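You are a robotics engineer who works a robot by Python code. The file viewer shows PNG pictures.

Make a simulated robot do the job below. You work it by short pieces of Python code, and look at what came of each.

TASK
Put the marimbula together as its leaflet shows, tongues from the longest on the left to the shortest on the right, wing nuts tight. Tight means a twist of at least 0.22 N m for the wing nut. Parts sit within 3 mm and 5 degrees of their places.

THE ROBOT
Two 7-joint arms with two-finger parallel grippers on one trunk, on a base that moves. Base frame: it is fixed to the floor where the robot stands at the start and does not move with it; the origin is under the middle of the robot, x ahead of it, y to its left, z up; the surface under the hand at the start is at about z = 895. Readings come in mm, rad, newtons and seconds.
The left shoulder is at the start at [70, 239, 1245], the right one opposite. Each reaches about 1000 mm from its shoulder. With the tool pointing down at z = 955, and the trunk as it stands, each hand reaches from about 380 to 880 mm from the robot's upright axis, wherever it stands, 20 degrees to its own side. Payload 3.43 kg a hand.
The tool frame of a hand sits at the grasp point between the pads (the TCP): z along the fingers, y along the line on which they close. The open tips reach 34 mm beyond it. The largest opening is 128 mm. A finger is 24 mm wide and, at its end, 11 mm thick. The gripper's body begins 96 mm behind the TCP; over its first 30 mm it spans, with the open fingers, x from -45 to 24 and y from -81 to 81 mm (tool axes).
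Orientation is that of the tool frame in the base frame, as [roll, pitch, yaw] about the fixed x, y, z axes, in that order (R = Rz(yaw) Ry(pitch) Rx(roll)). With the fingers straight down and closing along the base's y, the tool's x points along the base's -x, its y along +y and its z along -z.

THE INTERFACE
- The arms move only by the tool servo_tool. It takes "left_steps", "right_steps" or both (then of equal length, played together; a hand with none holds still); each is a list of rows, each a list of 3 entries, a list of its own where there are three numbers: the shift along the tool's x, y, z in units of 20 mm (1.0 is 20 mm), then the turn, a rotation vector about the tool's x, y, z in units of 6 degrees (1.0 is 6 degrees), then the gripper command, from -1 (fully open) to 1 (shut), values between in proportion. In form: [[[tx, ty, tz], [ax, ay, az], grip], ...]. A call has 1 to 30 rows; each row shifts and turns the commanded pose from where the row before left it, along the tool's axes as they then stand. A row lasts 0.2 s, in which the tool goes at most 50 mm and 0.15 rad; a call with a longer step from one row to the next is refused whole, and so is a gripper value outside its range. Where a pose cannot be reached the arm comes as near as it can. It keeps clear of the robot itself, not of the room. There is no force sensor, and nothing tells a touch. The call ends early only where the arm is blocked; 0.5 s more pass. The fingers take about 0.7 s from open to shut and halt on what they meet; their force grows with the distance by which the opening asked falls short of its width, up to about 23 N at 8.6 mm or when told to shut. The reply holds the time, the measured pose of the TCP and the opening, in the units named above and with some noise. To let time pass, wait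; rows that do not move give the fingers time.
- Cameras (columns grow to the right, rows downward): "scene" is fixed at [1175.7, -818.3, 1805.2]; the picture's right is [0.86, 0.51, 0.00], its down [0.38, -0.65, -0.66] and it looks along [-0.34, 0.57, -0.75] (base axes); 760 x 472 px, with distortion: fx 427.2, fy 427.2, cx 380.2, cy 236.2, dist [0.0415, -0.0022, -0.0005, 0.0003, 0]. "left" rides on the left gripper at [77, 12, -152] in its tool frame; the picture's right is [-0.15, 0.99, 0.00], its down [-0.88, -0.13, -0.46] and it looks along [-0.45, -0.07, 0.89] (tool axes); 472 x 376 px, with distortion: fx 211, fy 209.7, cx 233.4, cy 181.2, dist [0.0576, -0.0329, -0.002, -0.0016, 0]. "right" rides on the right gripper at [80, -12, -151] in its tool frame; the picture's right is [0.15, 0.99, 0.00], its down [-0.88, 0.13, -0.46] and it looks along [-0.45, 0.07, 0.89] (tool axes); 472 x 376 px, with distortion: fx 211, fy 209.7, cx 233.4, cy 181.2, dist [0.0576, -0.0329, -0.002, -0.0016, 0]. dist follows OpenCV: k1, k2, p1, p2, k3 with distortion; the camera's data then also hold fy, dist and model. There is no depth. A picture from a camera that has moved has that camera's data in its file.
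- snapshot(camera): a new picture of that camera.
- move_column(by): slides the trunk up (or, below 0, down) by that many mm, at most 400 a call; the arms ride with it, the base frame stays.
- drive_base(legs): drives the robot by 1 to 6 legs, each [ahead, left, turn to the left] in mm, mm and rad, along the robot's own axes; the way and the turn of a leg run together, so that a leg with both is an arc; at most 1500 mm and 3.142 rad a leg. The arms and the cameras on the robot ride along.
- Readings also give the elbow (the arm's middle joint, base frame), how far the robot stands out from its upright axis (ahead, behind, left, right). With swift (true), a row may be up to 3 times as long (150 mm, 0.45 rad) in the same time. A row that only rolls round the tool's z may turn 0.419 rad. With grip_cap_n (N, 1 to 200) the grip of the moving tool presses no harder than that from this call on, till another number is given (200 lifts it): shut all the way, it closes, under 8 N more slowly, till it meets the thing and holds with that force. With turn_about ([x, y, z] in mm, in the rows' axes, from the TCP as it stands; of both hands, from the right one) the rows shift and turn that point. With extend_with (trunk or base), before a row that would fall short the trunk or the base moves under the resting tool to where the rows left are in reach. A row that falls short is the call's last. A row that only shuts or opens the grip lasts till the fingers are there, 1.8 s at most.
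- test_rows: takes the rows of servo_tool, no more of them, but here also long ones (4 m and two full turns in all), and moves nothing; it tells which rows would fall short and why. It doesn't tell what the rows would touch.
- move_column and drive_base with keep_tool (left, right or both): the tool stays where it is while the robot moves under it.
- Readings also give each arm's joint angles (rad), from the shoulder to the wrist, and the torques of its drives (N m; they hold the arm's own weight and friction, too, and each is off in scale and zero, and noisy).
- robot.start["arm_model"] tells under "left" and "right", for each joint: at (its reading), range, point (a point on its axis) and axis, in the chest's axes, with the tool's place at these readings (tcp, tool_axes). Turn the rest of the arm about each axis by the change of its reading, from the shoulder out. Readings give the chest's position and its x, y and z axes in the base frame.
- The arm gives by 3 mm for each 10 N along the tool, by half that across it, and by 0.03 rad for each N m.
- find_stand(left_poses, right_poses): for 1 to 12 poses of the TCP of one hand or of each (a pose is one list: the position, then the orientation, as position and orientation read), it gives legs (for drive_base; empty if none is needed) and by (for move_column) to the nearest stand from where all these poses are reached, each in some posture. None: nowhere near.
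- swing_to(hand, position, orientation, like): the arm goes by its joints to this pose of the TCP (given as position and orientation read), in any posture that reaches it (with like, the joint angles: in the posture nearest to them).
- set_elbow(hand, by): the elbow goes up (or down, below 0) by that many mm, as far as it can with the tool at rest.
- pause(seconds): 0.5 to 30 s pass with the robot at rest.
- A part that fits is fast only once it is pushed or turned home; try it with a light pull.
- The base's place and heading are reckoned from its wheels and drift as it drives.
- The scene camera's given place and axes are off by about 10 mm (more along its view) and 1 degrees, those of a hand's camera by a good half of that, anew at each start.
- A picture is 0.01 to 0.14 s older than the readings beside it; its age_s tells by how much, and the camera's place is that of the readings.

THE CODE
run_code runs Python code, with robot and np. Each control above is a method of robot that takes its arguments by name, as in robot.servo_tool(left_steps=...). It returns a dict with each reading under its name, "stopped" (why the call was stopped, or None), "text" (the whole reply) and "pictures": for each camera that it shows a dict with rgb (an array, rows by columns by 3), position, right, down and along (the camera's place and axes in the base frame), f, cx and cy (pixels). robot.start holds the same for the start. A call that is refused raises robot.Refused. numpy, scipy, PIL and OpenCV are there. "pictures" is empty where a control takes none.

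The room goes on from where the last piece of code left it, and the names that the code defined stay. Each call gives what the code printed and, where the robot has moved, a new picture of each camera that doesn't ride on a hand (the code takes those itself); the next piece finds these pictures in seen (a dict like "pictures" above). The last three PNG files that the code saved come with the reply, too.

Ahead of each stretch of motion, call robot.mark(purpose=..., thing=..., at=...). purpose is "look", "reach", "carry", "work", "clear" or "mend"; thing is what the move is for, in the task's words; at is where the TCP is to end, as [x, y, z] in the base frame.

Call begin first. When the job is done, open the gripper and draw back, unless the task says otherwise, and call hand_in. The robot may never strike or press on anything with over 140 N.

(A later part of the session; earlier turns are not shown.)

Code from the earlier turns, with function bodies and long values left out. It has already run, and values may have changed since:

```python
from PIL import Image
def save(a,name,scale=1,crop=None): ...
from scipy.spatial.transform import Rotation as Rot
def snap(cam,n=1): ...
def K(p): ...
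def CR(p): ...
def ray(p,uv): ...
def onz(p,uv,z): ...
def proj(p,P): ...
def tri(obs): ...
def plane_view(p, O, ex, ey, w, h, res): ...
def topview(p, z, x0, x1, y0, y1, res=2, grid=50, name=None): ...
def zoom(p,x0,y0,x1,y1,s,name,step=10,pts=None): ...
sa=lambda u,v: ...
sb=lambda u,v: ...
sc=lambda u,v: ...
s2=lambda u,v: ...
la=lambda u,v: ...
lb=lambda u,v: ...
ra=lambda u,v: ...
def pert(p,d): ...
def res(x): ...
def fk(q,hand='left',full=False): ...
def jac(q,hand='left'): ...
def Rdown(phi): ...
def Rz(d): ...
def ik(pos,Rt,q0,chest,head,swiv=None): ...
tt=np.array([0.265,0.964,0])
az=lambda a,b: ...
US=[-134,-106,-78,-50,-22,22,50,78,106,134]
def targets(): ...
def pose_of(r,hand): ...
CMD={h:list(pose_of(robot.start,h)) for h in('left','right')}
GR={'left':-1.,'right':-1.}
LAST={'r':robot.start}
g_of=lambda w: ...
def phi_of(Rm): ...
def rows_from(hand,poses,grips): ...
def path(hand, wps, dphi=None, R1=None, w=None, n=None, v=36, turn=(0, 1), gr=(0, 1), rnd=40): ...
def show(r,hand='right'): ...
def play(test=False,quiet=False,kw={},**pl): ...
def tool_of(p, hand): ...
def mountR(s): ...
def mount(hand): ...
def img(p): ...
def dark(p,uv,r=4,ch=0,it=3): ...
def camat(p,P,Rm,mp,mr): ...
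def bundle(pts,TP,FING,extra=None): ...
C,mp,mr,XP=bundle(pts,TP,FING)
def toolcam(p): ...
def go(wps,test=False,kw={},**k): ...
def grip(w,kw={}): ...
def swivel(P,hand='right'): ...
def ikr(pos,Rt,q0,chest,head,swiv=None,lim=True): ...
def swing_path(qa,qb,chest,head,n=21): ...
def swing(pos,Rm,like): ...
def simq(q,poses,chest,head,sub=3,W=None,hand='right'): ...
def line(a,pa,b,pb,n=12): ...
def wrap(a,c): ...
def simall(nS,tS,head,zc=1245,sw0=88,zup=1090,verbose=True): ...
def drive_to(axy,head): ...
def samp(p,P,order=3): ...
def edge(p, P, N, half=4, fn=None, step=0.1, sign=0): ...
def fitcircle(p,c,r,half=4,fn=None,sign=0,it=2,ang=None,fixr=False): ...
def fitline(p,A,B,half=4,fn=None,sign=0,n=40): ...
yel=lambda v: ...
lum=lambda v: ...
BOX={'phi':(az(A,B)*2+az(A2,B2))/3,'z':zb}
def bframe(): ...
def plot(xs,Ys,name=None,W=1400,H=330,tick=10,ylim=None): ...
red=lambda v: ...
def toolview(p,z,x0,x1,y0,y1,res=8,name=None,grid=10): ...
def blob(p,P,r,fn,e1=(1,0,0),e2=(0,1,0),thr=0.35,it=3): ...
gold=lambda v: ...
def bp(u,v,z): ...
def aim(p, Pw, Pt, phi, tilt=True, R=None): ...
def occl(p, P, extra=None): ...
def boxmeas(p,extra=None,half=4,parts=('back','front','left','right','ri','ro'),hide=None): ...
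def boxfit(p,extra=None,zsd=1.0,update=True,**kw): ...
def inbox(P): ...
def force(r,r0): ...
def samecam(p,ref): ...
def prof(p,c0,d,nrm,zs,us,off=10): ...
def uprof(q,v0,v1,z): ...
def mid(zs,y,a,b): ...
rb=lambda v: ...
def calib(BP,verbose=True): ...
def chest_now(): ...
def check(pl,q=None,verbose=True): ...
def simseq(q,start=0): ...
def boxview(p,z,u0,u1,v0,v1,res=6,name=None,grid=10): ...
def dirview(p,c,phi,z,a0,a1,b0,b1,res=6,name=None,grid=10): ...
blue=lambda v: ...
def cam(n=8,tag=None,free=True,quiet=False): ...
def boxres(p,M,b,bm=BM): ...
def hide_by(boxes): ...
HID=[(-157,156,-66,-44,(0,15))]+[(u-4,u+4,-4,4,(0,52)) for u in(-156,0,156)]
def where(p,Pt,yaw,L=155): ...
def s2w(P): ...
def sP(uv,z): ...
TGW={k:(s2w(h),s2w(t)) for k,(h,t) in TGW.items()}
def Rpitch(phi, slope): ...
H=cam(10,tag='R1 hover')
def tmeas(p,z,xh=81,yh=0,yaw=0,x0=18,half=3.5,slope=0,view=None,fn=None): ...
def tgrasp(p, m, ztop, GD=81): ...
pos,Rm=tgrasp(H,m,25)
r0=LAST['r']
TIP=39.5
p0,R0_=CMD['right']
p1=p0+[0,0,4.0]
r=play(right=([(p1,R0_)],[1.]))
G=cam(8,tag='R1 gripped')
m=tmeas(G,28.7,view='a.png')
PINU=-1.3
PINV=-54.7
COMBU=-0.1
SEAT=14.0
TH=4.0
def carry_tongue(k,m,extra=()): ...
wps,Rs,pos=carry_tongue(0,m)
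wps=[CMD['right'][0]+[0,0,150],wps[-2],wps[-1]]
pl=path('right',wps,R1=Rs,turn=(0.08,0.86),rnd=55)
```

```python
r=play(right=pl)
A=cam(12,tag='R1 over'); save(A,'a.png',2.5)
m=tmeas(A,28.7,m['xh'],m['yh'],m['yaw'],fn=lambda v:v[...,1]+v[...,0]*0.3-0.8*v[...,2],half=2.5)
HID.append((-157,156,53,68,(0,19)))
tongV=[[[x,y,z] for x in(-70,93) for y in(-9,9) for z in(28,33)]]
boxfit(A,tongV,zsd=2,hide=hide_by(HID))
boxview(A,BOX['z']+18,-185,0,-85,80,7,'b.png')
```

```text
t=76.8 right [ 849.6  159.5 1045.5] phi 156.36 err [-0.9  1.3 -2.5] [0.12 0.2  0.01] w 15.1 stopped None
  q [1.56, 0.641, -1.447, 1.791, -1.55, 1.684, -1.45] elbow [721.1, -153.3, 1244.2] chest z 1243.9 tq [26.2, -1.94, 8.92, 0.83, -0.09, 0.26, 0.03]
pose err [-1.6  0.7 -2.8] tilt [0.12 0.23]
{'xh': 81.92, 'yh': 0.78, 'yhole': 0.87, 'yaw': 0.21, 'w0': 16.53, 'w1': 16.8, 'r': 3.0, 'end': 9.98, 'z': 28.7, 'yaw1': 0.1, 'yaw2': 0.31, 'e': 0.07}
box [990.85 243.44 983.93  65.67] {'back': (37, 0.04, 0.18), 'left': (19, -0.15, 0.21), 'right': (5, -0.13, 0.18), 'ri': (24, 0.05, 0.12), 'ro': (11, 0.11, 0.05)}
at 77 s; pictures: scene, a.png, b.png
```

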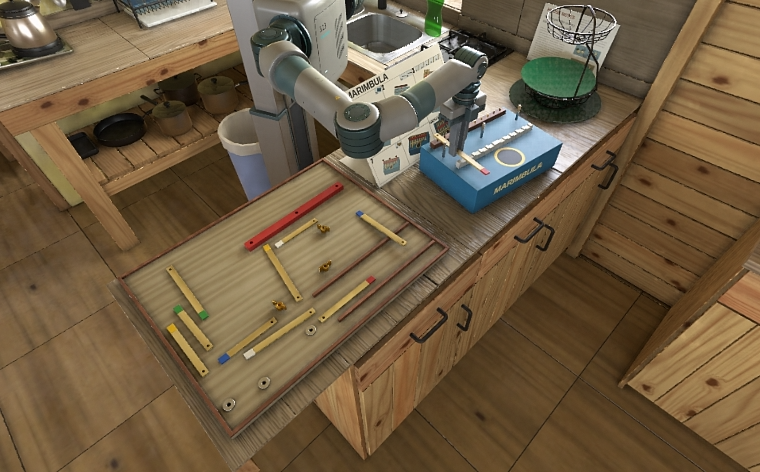

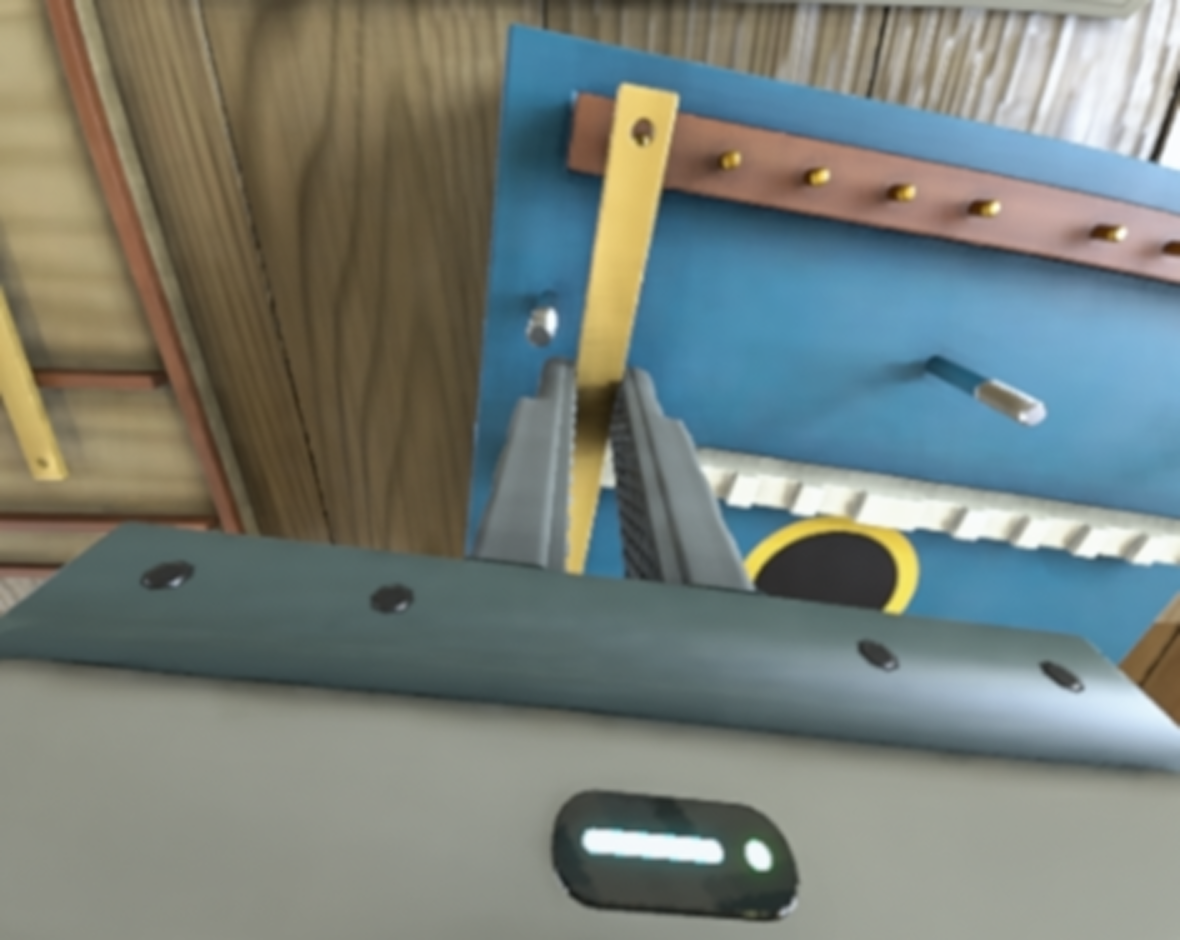

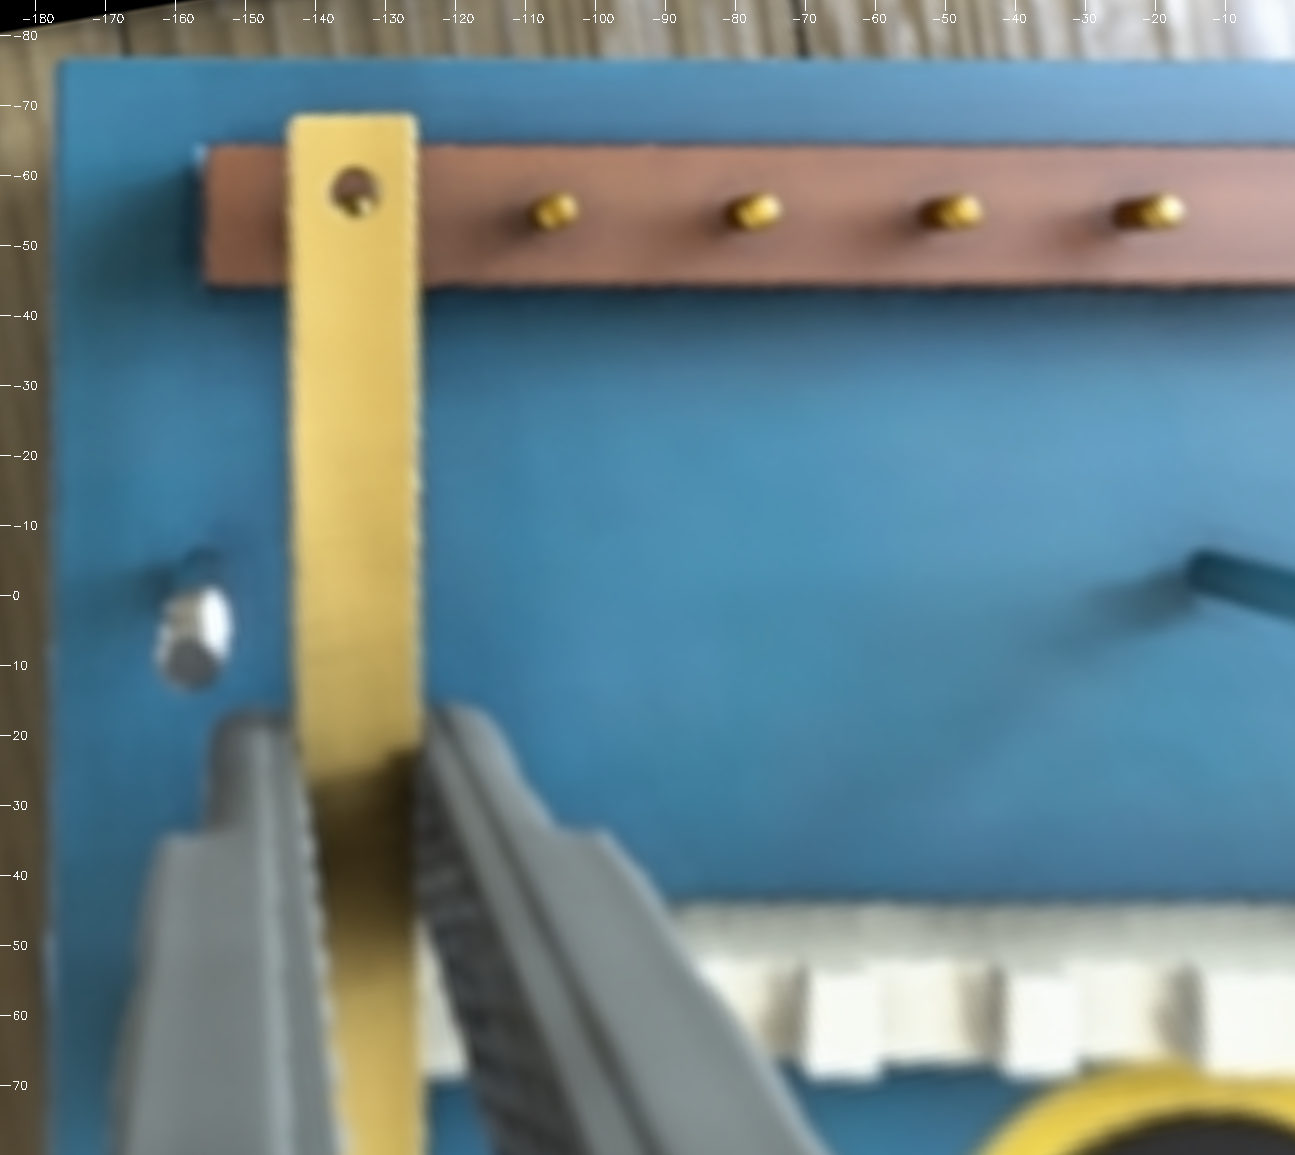

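```python
def pinfit(p,idx,zh=20.5,verbose=True):
    eu,ev=bframe(); Q=[]
    for i in idx:
        P,rr=blob(p,bp(US[i]+PINU,PINV,BOX['z']+zh),6.5,gold,eu,ev,thr=0.3); Q.append(np.r_[inbox(P)[:2]-[US[i],0],rr])
    Q=np.array(Q)
    if verbose: print('pins',Q.round(2).tolist())
    return Q
def railfit(p,u0,u1):
    z=BOX['z']+SEAT; a=fitline(p,bp(u0,PINV-10,z),bp(u1,PINV-10,z),2.5,rb,-1); b=fitline(p,bp(u0,PINV+10,z),bp(u1,PINV+10,z),2.5,rb,1)
    A_=inbox((a[0]+b[0])/2);B_=inbox((a[1]+b[1])/2); print('rail v',A_[:2].round(2),B_[:2].round(2),'w',round(np.linalg.norm(a[0]-b[0]),2),round(np.linalg.norm(a[1]-b[1]),2)); return A_,B_
def tongue_in_box(p,m):
    Pe,Re=p['tool']; Hh=inbox(Pe+Re@[m['xh'],m['yh'],m['z']]); L=115; E=inbox(Pe+Re@[m['xh']-L,m['yh']-L*np.tan(np.radians(m['yaw'])),m['z']])
    print('hole',Hh.round(2),'at comb',E.round(2)); return Hh,E
PINU=-0.2
pinfit(A,[1,2,3,4,5]); pinfit(A,[1,2,3,4,5],18.5); railfit(A,-120,-20); tongue_in_box(A,m)
us=np.arange(-95,60,.1); eu,ev=bframe()
i1=plot(us,np.nanmean(samp(A,bp(0,0,BOX['z']+18.8)+us[:,None,None]*eu+np.arange(55,64,.5)[None,:,None]*ev),1),tick=5,H=250)
i2=plot(us,np.nanmean(samp(A,bp(0,0,BOX['z']+18.8)+us[:,None,None]*eu+np.arange(66.5,68,.5)[None,:,None]*ev),1),tick=5,H=250)
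i3=boxview(A,BOX['z']+18.8,-95,60,45,75,9.035)[:,:1400]
Image.fromarray(np.vstack([i1,i2,i3])).save('a.png')
Image.fromarray(np.hstack([boxview(A,BOX['z']+20,u-10,u+10,-65,-45,16) for u in(-134,-106,-78,-22)])).save('b.png')
```

```text
pins [[-0.12, -54.84, 2.98], [0.15, -54.61, 2.93], [0.46, -54.54, 3.02], [0.32, -54.49, 3.27], [-0.3, -54.34, 3.67]]
pins [[0.34, -54.98, 3.01], [0.91, -54.75, 2.96], [1.53, -54.67, 3.05], [1.68, -54.62, 3.3], [1.52, -54.48, 3.71]]
rail v [-120.    -54.57] [-20.   -54.41] w 20.73 20.89
hole [-135.76  -56.6    32.94] at comb [-134.76   58.4    32.42]
at 77 s; pictures: a.png, b.png
```

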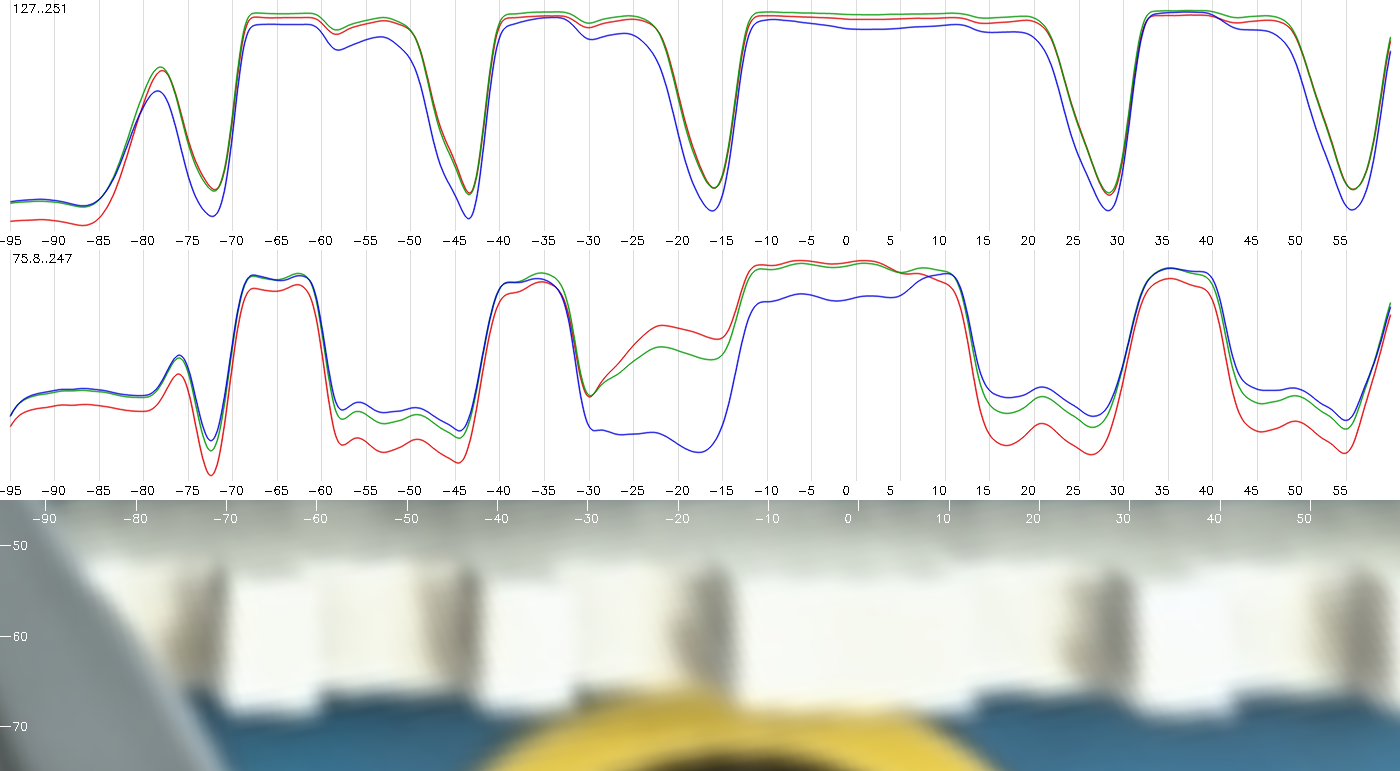

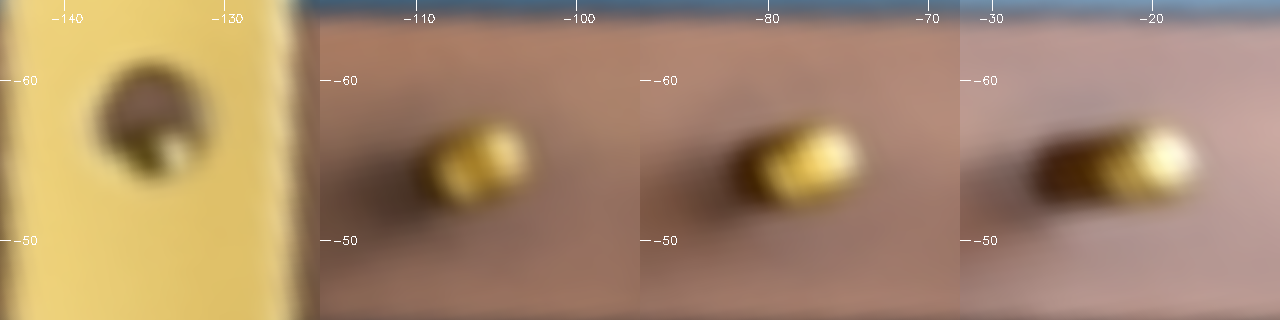

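```python
SEAT=15.3; PINU=-0.05; PINV=-54.7; COMBU=-0.8
def talign(p,m,k,zb_,pu=None,pv=None,cu=None,yawx=0):
    # commanded pose: hole over pin k, tongue toward its notch, underside zb_ above the box top
    pu=PINU if pu is None else pu; pv=PINV if pv is None else pv; cu=COMBU if cu is None else cu
    phi=BOX['phi']+90+np.degrees((cu-pu)/115)+m['yaw']+yawx
    Pe,Re=p['tool']; Rs=Rz(phi-phi_of(Re))@Re
    return aim(p,bp(US[k]+pu,pv,BOX['z']+zb_+TH),[m['xh'],m['yh'],m['z']],None,R=Rs)
pos,Rm=talign(A,m,0,27.5); print(pos-CMD['right'][0],phi_of(Rm)-phi_of(CMD['right'][1]))
r=go(pos,R1=Rm,n=2)
def tlook(m,k,tag,view='b.png',idx=None,ztol=2):
    A=cam(12,tag=tag); m=tmeas(A,m['z'],m['xh'],m['yh'],m['yaw'],fn=lambda v:v[...,1]+v[...,0]*0.3-0.8*v[...,2],half=2.5)
    tv=[[[x,y,z] for x in(-70,m['xh']+11) for y in(-9,9) for z in(m['z'],m['z']+4)]]
    boxfit(A,tv,zsd=ztol,hide=hide_by(HID))
    Q=pinfit(A,idx if idx is not None else [i for i in range(k+1,min(k+4,10))]) if k<9 else None
    Hh,E=tongue_in_box(A,m); print('  rel: hole du %.2f dv %.2f, comb du %.2f, underside %.1f / %.1f above box'%(Hh[0]-US[k]-PINU,Hh[1]-PINV,E[0]-US[k]-COMBU,Hh[2]-TH,E[2]-TH))
    if view: boxview(A,BOX['z']+20,US[k]-45,US[k]+45,-75,-35,12,view)
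    return A,m
m0=m
A,m=tlook(m0,0,'R1 aligned')
```

```text
[ 1.913 -0.361 -1.438] -0.8756364756766288
t=78.1 right [ 851.   159.5 1042.4] phi 155.44 err [-1.4  1.7 -4.2] [ 0.05  0.48 -0.03] w 15.1 stopped None
  q [1.557, 0.639, -1.449, 1.784, -1.553, 1.684, -1.44] elbow [720.2, -154.2, 1243.5] chest z 1243.9 tq [26.35, -0.66, 9.26, 1.75, -0.02, 0.31, 0.02]
pose err [-1.4  0.3 -3.9] tilt [0.04 0.43]
{'xh': 81.77, 'yh': 0.77, 'yhole': 1.1, 'yaw': 0.22, 'w0': 16.58, 'w1': 16.75, 'r': 3.11, 'end': 10.15, 'z': 28.7, 'yaw1': 0.15, 'yaw2': 0.28, 'e': 0.07}
box [991.62 242.56 983.34  65.51] {'back': (36, 0.06, 0.18), 'left': (19, -0.08, 0.18), 'right': (4, -0.04, 0.02), 'ri': (25, 0.04, 0.1), 'ro': (10, 0.12, 0.07)}
pins [[-0.16, -54.81, 3.0], [0.18, -54.73, 2.96], [0.61, -54.66, 3.1]]
hole [-134.35  -54.96   31.23] at comb [-134.91   60.03   30.41]
  rel: hole du -0.30 dv -0.26, comb du -0.11, underside 27.2 / 26.4 above box
at 78 s; pictures: scene, b.png
```

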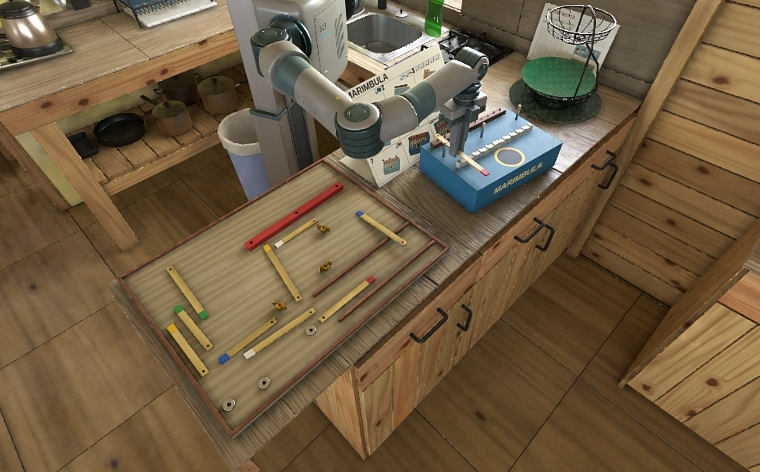

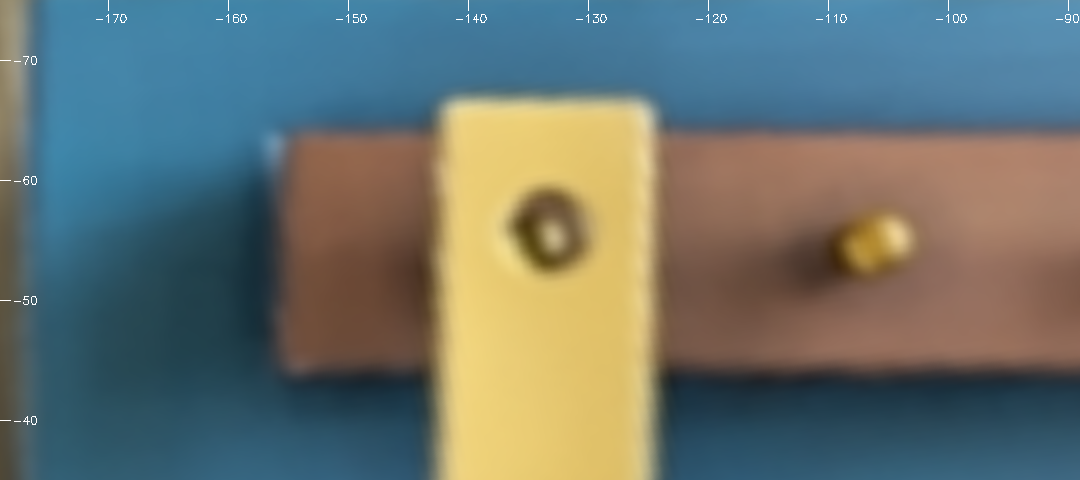

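```python
def lower(dz,du=0,dv=0,dphi=0,step=2.5):
    eu,ev=bframe(); p0,R0_=CMD['right']; n=max(2,int(np.ceil(dz/step))); r0=LAST['r']
    r=play(right=([(p0+du*eu+dv*ev+[0,0,-dz*(i+1)/n],Rz(dphi)@R0_) for i in range(n)],[GR['right']]*n)); print('F',force(r,r0)); return r
r=lower(13,0.25,0.2)
B,mb=tlook(m,0,'R1 seated')
S8=samecam(snap('scene',8),C['S']); zoom(S8,420,115,510,190,10,'c.png')
```

```text
t=79.7 right [ 850.2  158.8 1032.2] phi 155.50 err [-2.5  0.8 -1.4] [-0.07  0.35  0.02] w 15.1 stopped None
  q [1.539, 0.642, -1.456, 1.789, -1.571, 1.67, -1.44] elbow [720.7, -158.1, 1237.0] chest z 1243.9 tq [25.76, -0.14, 8.91, 2.06, -0.07, 0.16, 0.03]
F [0.6 0.6 0.8]
pose err [-2.8  0.5 -1.2] tilt [-0.03  0.36]
{'xh': 81.04, 'yh': 0.72, 'yhole': 0.24, 'yaw': 0.13, 'w0': 16.54, 'w1': 16.83, 'r': 2.69, 'end': 10.88, 'z': 28.7, 'yaw1': 0.02, 'yaw2': 0.25, 'e': 0.06}
box [990.44 243.97 984.85  65.6 ] {'back': (32, 0.1, 0.26), 'left': (19, -0.2, 0.24), 'ri': (23, 0.1, 0.12), 'ro': (10, 0.07, 0.08)}
pins [[-0.26, -54.86, 2.85], [0.15, -54.8, 3.0], [0.35, -54.64, 3.04]]
hole [-135.15  -53.86   19.29] at comb [-135.63   61.13   18.66]
  rel: hole du -1.10 dv 0.84, comb du -0.83, underside 15.3 / 14.7 above box
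at 80 s; pictures: scene, b.png, c.png
```

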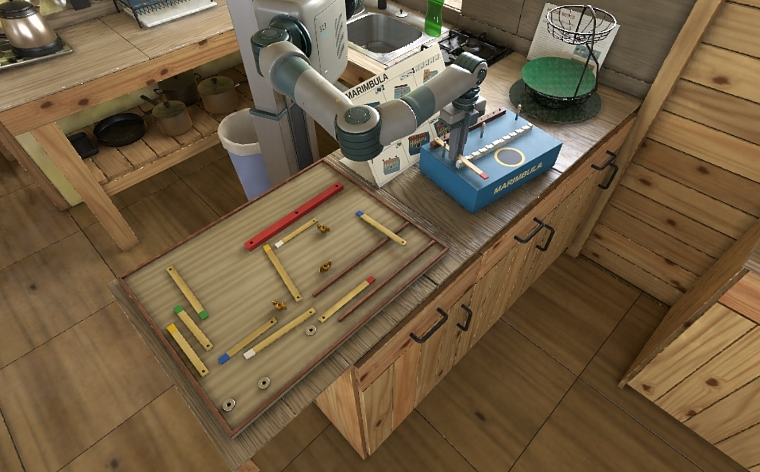

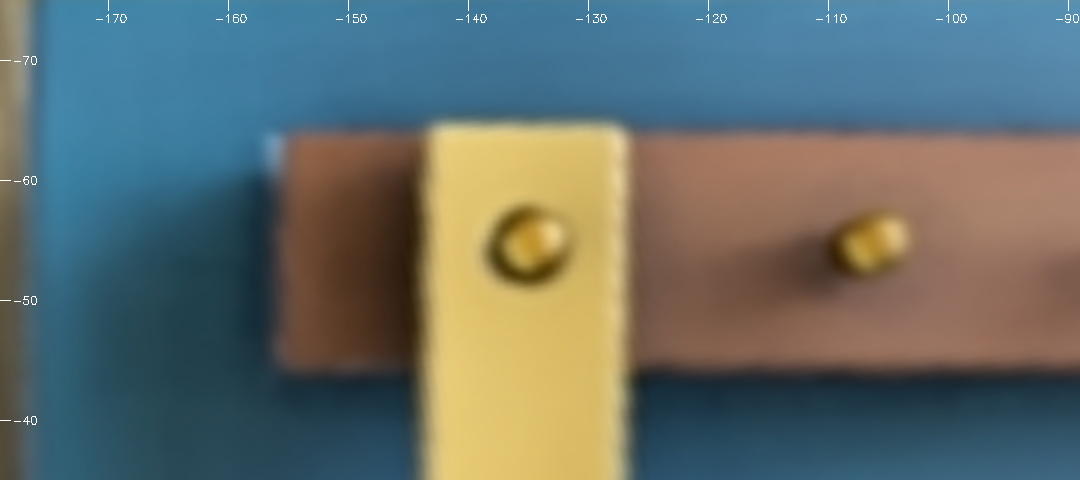

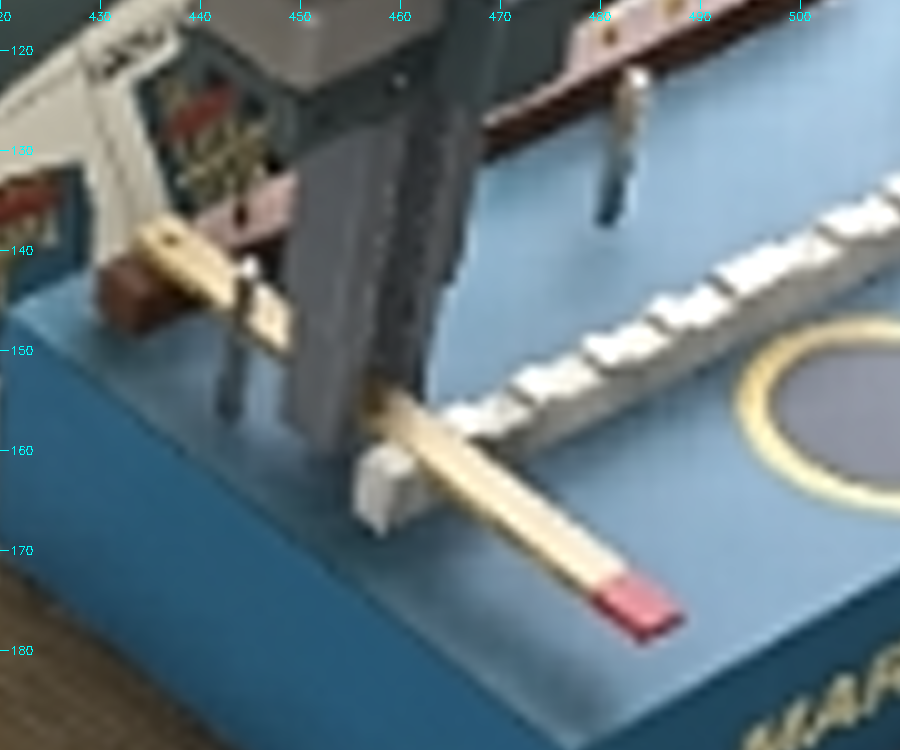

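```python
NAMES=list(TGW); LABEL={k:'tongue %d (%s)'%(i+1,dict(R='red',Y='yellow',G='green',B='blue',W='white')[k[0]]) for i,k in enumerate(NAMES)}
FLOOR=901.4
def to_tongue(key,w=30,phi=None,hov=85,GD=81,test=False):
    h,t=TGW[key]; h=h.copy(); t=t.copy()
    if h[2]<910: h[2]=t[2]=FLOOR+4.2
    dr=(t-h)/np.linalg.norm(t-h); gpt=h+GD*dr; ph=wrap(az(t,h),-10) if phi is None else phi; sl=np.degrees(np.arcsin(-dr[2]))
    Rg=Rpitch(ph,sl); p0,R0_=CMD['right']; ub=inbox(p0)[0]
    robot.mark(purpose='reach',thing=LABEL[key],at=[float(x) for x in gpt+[0,0,35]])
    pl=path('right',[np.r_[p0[:2],1098],bp(min(-215,ub-60),20,1090),gpt-Rg[:,2]*hov+[2,0,2]],dphi=ph-phi_of(R0_),w=w,turn=(0.09,1),gr=(0.15,0.8),rnd=45)
    n=len(pl[0]); fix=Rot.from_matrix(Rg@pl[0][-1][1].T).as_rotvec()
    pl=([(P,Rot.from_rotvec(fix*np.clip((i-3)/(n-4),0,1)).as_matrix()@R_) for i,(P,R_) in enumerate(pl[0])],pl[1])
    tr,mg=check(pl)
    if test or mg<0.08: print('not moved'); return None
    r=play(right=pl); H=cam(10,tag=key+' hover'); Pe,Re=H['tool']; ht=Re.T@(h-Pe)
    m=tmeas(H,ht[2],ht[0],ht[1],x0=-10,view='a.png',half=4.5); return H,m
robot.mark(purpose='clear',thing=LABEL['R1'],at=[float(x) for x in CMD['right'][0]+[0,0,60]])
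r=lower(1.0); r=grip(24)
B2=cam(8,tag='R1 released'); boxfit(B2,None,hide=hide_by(HID+[(-143,-125,-66,170,(14,20))])); boxview(B2,BOX['z']+19,-180,-90,-75,110,5,'b.png')
```

```text
t=80.1 right [ 850.4  158.7 1032.2] phi 155.50 err [-2.3  0.7 -0.4] [0.03 0.3  0.02] w 15.1 stopped None
  q [1.539, 0.642, -1.456, 1.787, -1.571, 1.67, -1.442] elbow [720.7, -158.1, 1237.0] chest z 1243.9 tq [24.62, -1.1, 8.44, 0.94, -0.32, 0.28, -0.03]
F [-3.  -1.4  3.2]
t=80.9 right [ 851.1  156.8 1031.1] phi 155.50 err [-1.6 -1.2 -1.5] [-0.07  0.35  0.02] w 24.0 stopped None
  q [1.539, 0.644, -1.457, 1.789, -1.573, 1.67, -1.442] elbow [717.5, -152.8, 1235.0] chest z 1243.9 tq [26.57, -1.73, 9.4, 1.7, -0.15, 0.23, -0.05]
pose err [-1.7 -1.6 -1.3] tilt [-0.04  0.37]
box [991.71 242.93 984.67  65.61] {'back': (32, 0.07, 0.25), 'left': (17, -0.12, 0.27), 'ri': (22, 0.11, 0.12), 'ro': (7, 0.04, 0.05)}
at 81 s; pictures: scene, b.png
```

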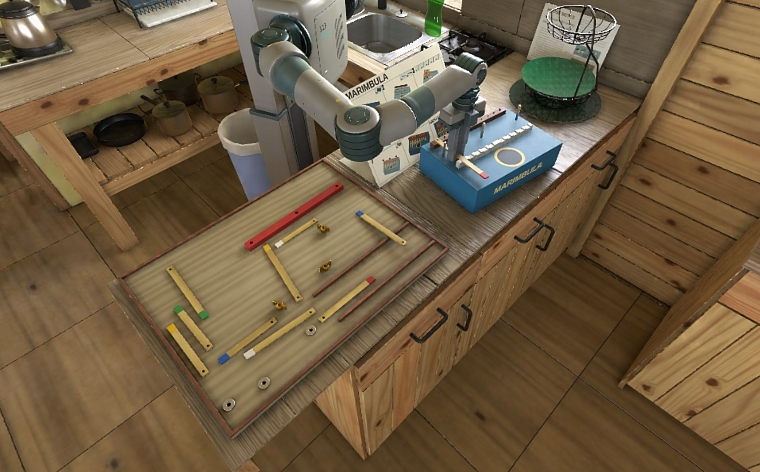

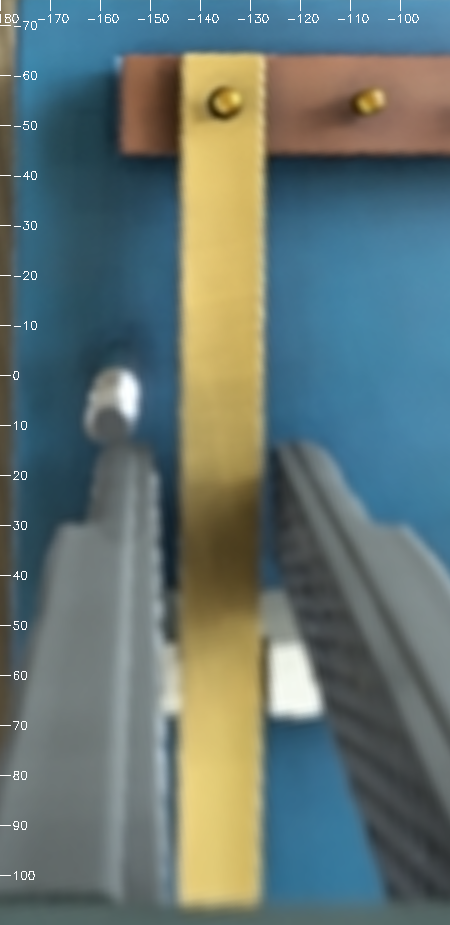

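```python
HID.append((-143,-125,-66,160,(14,20)))
H,m=to_tongue('Y2'); save(H,'b.png',2)
```

```text
rows 27 end q [ 1.5   1.89 -1.56  1.87 -1.56  1.51  0.59] margin J6 0.26 max step 0.14 elbow z 1239.0 1267.0
t=87.5 right [ 616.6 -392.   991.2] phi -27.67 err [-3.4  1.4 -1.4] [ 0.08  0.35 -0.34] w 30.0 stopped None
  q [1.463, 1.895, -1.557, 1.88, -1.564, 1.478, 0.595] elbow [281.3, -399.3, 1257.3] chest z 1247.4 tq [0.56, 0.98, 9.36, 1.5, -0.22, 0.15, 0.05]
pose err [-3.5  0.5 -1.8] tilt [0.04 0.28]
{'xh': 83.27, 'yh': -2.36, 'yhole': -2.46, 'yaw': -0.52, 'w0': 16.78, 'w1': 16.54, 'r': 2.82, 'end': 10.06, 'z': 84.86, 'yaw1': -0.46, 'yaw2': -0.59, 'e': 0.06}
at 88 s; pictures: scene, a.png, b.png
```

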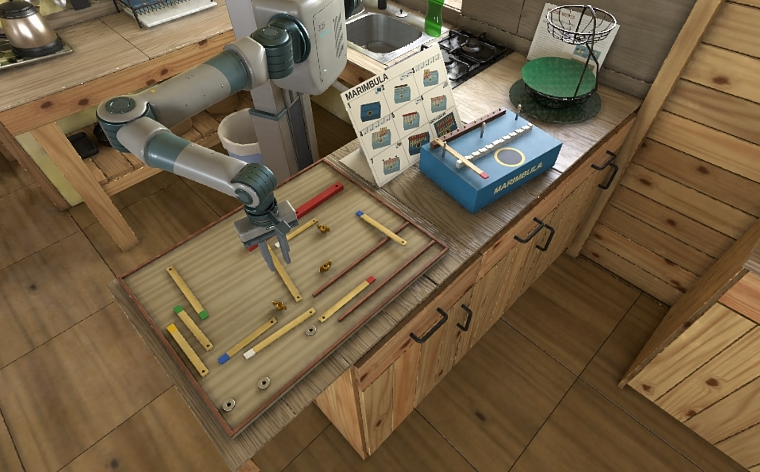

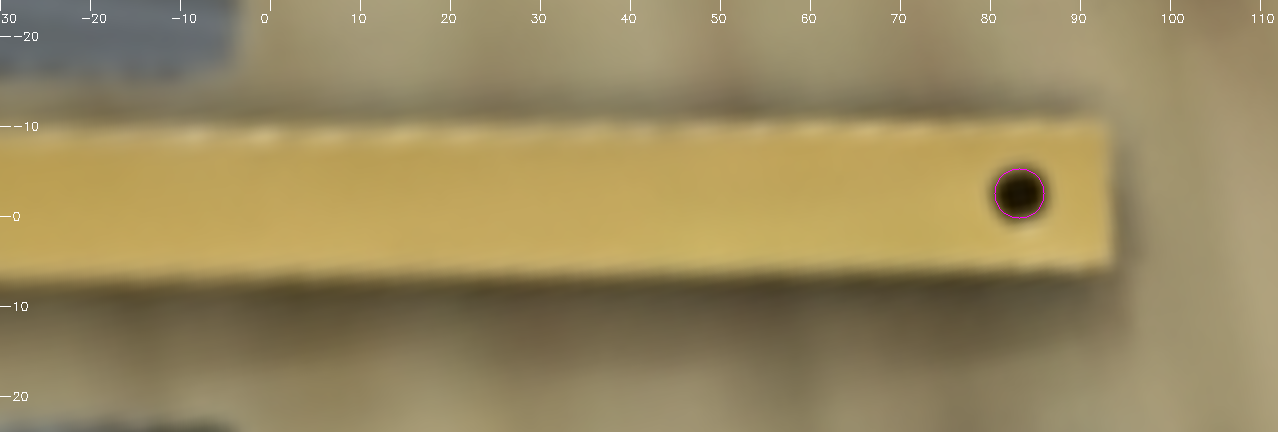

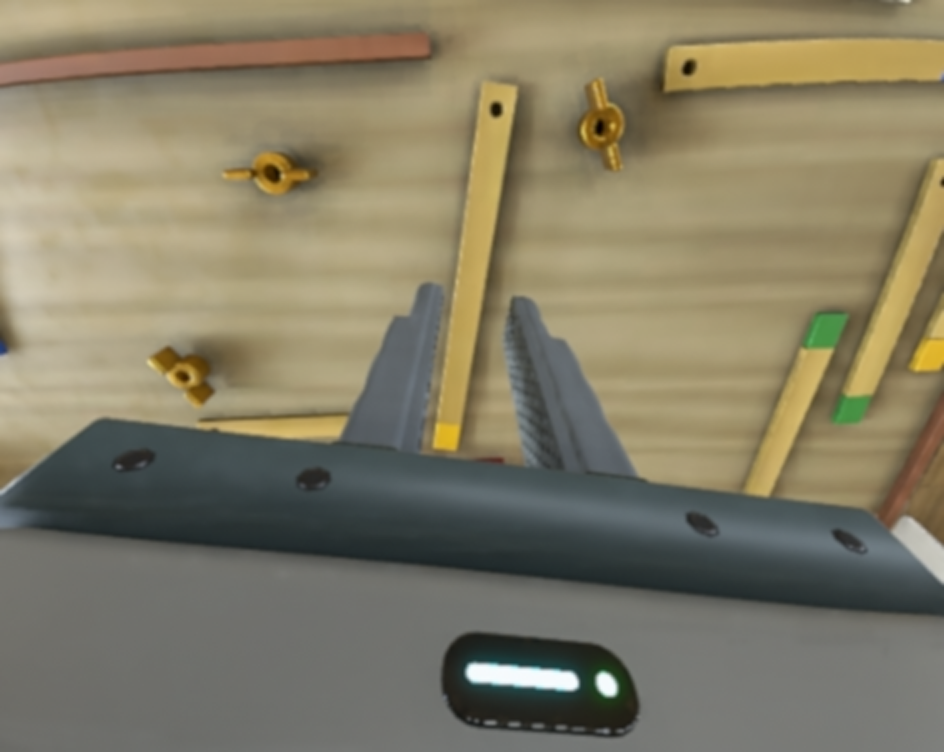

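```python
def touch_pick(H,m,over=1.5,GD=81,w=26,ztop=None):
    zt=TIP-4.2 if ztop is None else ztop
    pos,Rm=tgrasp(H,m,zt-over,GD); r0=LAST['r']; p0=CMD['right'][0]
    pl=path('right',[pos+[0,0,22],pos+[0,0,5]],R1=Rm,v=16,w=w,turn=(0,0.6),rnd=10)
    pl=(pl[0]+[(pos+[0,0,2.2],Rm),(pos,Rm)],pl[1]+[pl[1][-1]]*2)
    r=play(right=pl); F=force(r,r0)
    G=cam(8,tag='pre'); dz=(G['tool'][0]-G['cmd'][0])[2]-(H['tool'][0]-H['cmd'][0])[2]; print('F',F,'held back %.1f'%dz,'tcp z %.1f'%G['tool'][0][2])
    m2=tmeas(G,zt,GD,view='a.png'); return G,m2,F,dz
G,m,F,dz=touch_pick(H,m)
```

```text
t=89.0 right [ 620.8 -392.6  941.1] phi -27.10 err [-1.7  0.4 -0.4] [ 0.07  0.22 -0.3 ] w 26.4 stopped None
  q [1.442, 1.869, -1.677, 1.861, -1.599, 1.342, 0.595] elbow [291.2, -400.3, 1255.3] chest z 1246.9 tq [-0.89, 2.74, 6.79, 1.13, -0.21, 0.51, -0.03]
pose err [-3.1  0.1 -0.3] tilt [0.07 0.18]
F [3.3 0.7 3.6] held back 1.4 tcp z 941.2
{'xh': 80.63, 'yh': 1.29, 'yhole': 1.22, 'yaw': -0.04, 'w0': 16.68, 'w1': 16.53, 'r': 2.87, 'end': 10.09, 'z': 35.3, 'yaw1': 0.02, 'yaw2': -0.1, 'e': 0.06}
at 89 s; pictures: scene, a.png
```

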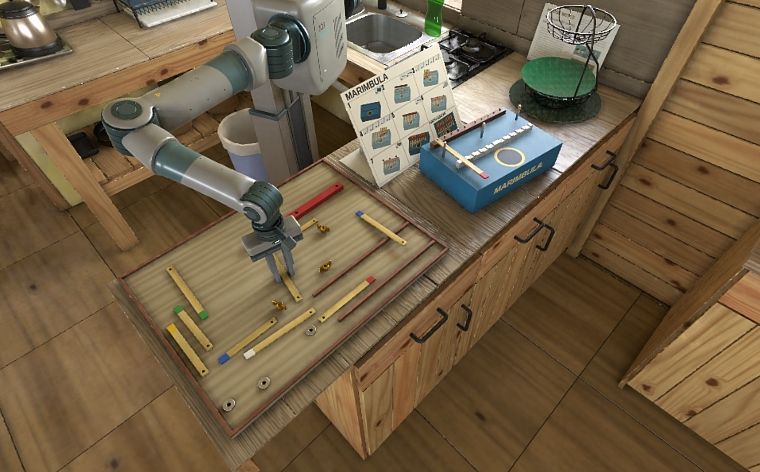

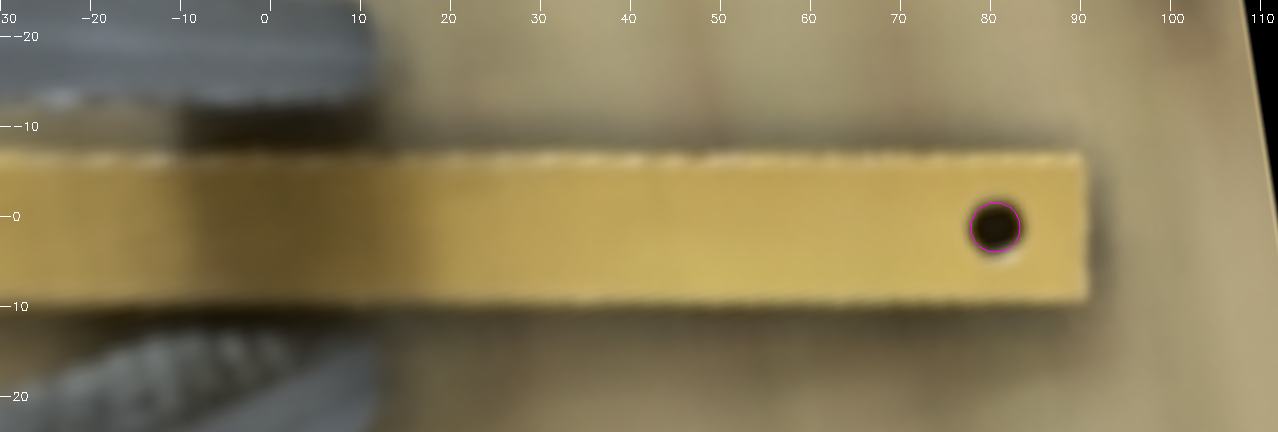

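```python
robot.mark(purpose='carry',thing=LABEL['Y2'],at=[float(x) for x in bp(US[1],26,1039)])
p0,R0_=CMD['right']; p1=p0+[0,0,0.5]
r=play(right=([(p1,R0_),(p1,R0_)],[1.,1.]))
G1=cam(8,tag='gripped'); m=tmeas(G1,35.3,m['xh'])
r=go(p1+[0,0,30],v=10)
G2=cam(8,tag='lifted'); m=tmeas(G2,35.3,m['xh'])
Image.fromarray(np.vstack([toolview(q,35.3,-80,100,-20,20,7.5) for q in(G1,G2)])).save('a.png')
```

```text
t=89.8 right [ 619.  -391.6  940.5] phi -27.10 err [-3.5  1.4 -1.5] [-0.    0.07 -0.3 ] w 15.1 stopped None
  q [1.442, 1.873, -1.677, 1.864, -1.6, 1.339, 0.593] elbow [289.0, -399.2, 1257.3] chest z 1247.3 tq [-0.64, 1.98, 6.48, 1.29, -0.07, 0.58, 0.01]
pose err [-4.1  0.2 -1.1] tilt [-0.01  0.05]
{'xh': 80.77, 'yh': 0.01, 'yhole': -0.07, 'yaw': -0.02, 'w0': 16.79, 'w1': 16.48, 'r': 2.79, 'end': 10.18, 'z': 35.3, 'yaw1': 0.11, 'yaw2': -0.14, 'e': 0.04}
t=91.4 right [ 618.1 -392.8  968.6] phi -27.10 err [-4.4  0.2 -3.4] [ 0.19  0.16 -0.3 ] w 15.1 stopped None
  q [1.445, 1.887, -1.6, 1.873, -1.576, 1.417, 0.59] elbow [283.1, -398.9, 1259.0] chest z 1247.3 tq [0.61, 1.37, 9.46, 1.0, -0.11, 0.27, -0.11]
pose err [-4.3 -0.7 -3.6] tilt [0.11 0.18]
{'xh': 80.84, 'yh': -0.04, 'yhole': -0.05, 'yaw': 0.08, 'w0': 16.63, 'w1': 16.52, 'r': 3.09, 'end': 10.14, 'z': 35.3, 'yaw1': 0.12, 'yaw2': 0.04, 'e': 0.05}
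at 91 s; pictures: scene, a.png
```

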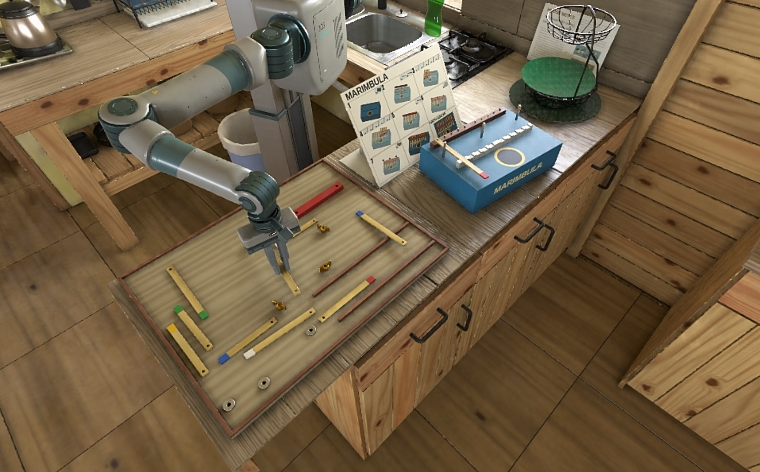

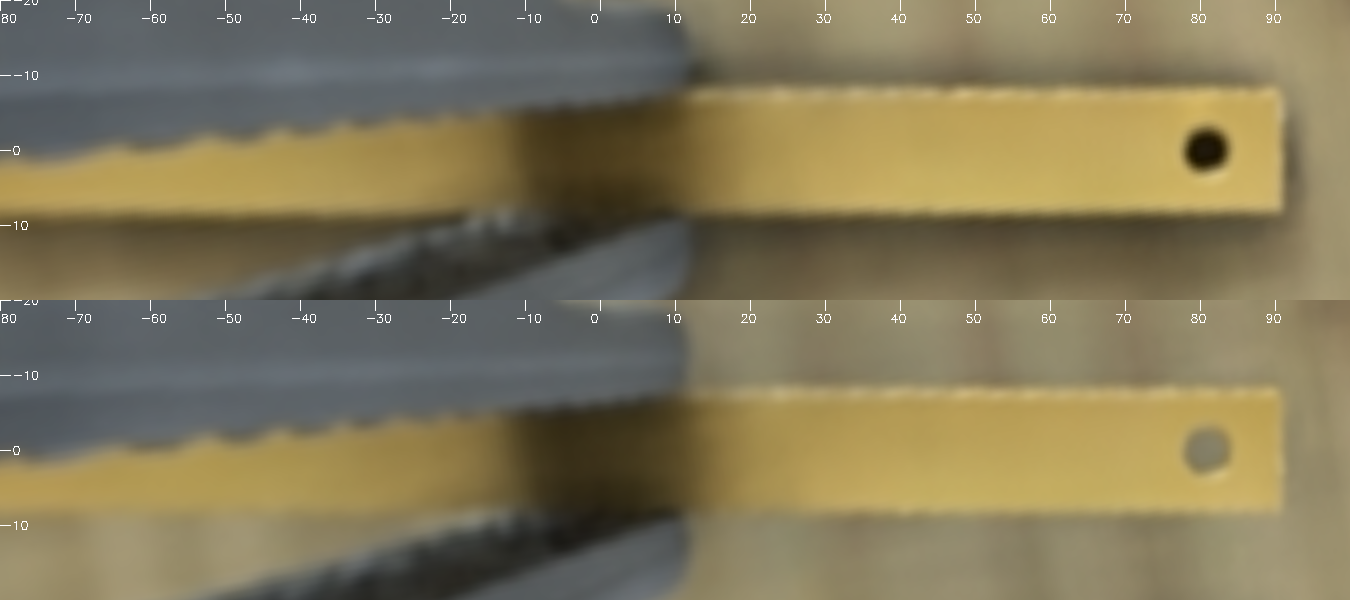

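```python
def remember(A,m,k):
    global MEM
    eu,ev=bframe(); Pe,Re=A['tool']; Pc,Rc_=A['cmd']; hp=np.array([m['xh'],m['yh'],m['z']])
    BOXk=dict(BOX); BOX.update(ring=A['box'][:3].copy(),z=A['box'][2],phi=A['box'][3]); eu,ev=bframe()
    Hh=inbox(Pe+Re@hp); phi_err=phi_of(Re)-m['yaw']-(BOX['phi']+90+np.degrees((COMBU-PINU)/115)); BOX.update(BOXk)
    MEM=dict(P=Pc+Rc_@hp-(Hh[0]-PINU)*eu-(Hh[1]-PINV)*ev-[0,0,Hh[2]],phi=phi_of(Rc_)-m['yaw']-phi_err,eu=eu); print('mem',MEM)
remember(A,dict(xh=81.77,yh=0.77,z=28.7,yaw=0.22),0)
def carry_tongue(k,m,under=29.5,test=False,lift=None):
    phi=MEM['phi']+m['yaw']; Rs=Rdown(phi)
    pos=MEM['P']+US[k]*MEM['eu']+[0,0,under+TH]-Rs@np.array([m['xh'],m['yh'],m['z']])
    p0,R0_=CMD['right']; robot.mark(purpose='carry',thing=LABEL[NAMES[k]],at=[float(x) for x in pos-[0,0,under-SEAT]])
    gate=bp(min(-330,US[k]-150),30,1094)
    wps=[np.r_[p0[:2],1030]]+([gate] if np.linalg.norm(gate[:2]-p0[:2])>120 else [])+[np.r_[pos[:2],1098],pos]
    d=(phi-phi_of(R0_))%360
    if lift is not None: d=lift
    elif d>300: d-=360
    pl=path('right',wps,dphi=d,turn=(0.06,0.88),rnd=55)
    n=len(pl[0]); fix=Rot.from_matrix(Rs@pl[0][-1][1].T).as_rotvec()
    pl=([(P,Rot.from_rotvec(fix*np.clip((i-3)/(n-8),0,1)).as_matrix()@R_) for i,(P,R_) in enumerate(pl[0])],pl[1])
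    tr,mg=check(pl); print('turn',round(d))
    if test or mg<0.08: print('not moved'); return None
    r=play(right=pl); return tlook(m,k,NAMES[k]+' over')
A,m=carry_tongue(1,m); save(A,'a.png',2)
```

```text
mem {'P': array([834.235, 314.581, 986.632]), 'phi': np.float64(155.167163468758), 'eu': array([0.415, 0.91 , 0.   ])}
rows 29 end q [ 1.53  0.56 -1.39  1.7  -1.58  1.74 -1.45] margin J6 0.21 max step 0.13 elbow z 1237.0 1257.0
turn 182
t=98.5 right [ 861.8  183.4 1053.4] phi 154.76 err [-1.9 -0.9 -2. ] [ 0.05  0.04 -0.49] w 15.1 stopped None
  q [1.546, 0.576, -1.412, 1.723, -1.569, 1.716, -1.428] elbow [734.4, -126.3, 1242.5] chest z 1247.0 tq [27.39, -0.94, 9.68, 1.64, -0.1, 0.2, -0.04]
pose err [-2.4 -2.2 -1.6] tilt [0.09 0.08]
{'xh': 80.88, 'yh': 0.32, 'yhole': 0.63, 'yaw': -0.04, 'w0': 16.55, 'w1': 16.44, 'r': 2.98, 'end': 10.15, 'z': 35.3, 'yaw1': 0.01, 'yaw2': -0.08, 'e': 0.07}
box [990.7  242.09 984.21  65.43] {'back': (42, 0.05, 0.1), 'left': (34, -0.12, 0.22), 'right': (7, -0.16, 0.18), 'ri': (20, 0.13, 0.17), 'ro': (11, 0.22, 0.08)}
pins [[-0.6, -54.68, 2.94], [-0.12, -54.63, 2.99], [0.3, -54.78, 3.1]]
hole [-107.07  -53.68   34.44] at comb [-108.24   61.32   34.21]
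  rel: hole du -1.02 dv 1.02, comb du -1.44, underside 30.4 / 30.2 above box
at 99 s; pictures: scene, b.png, a.png
```

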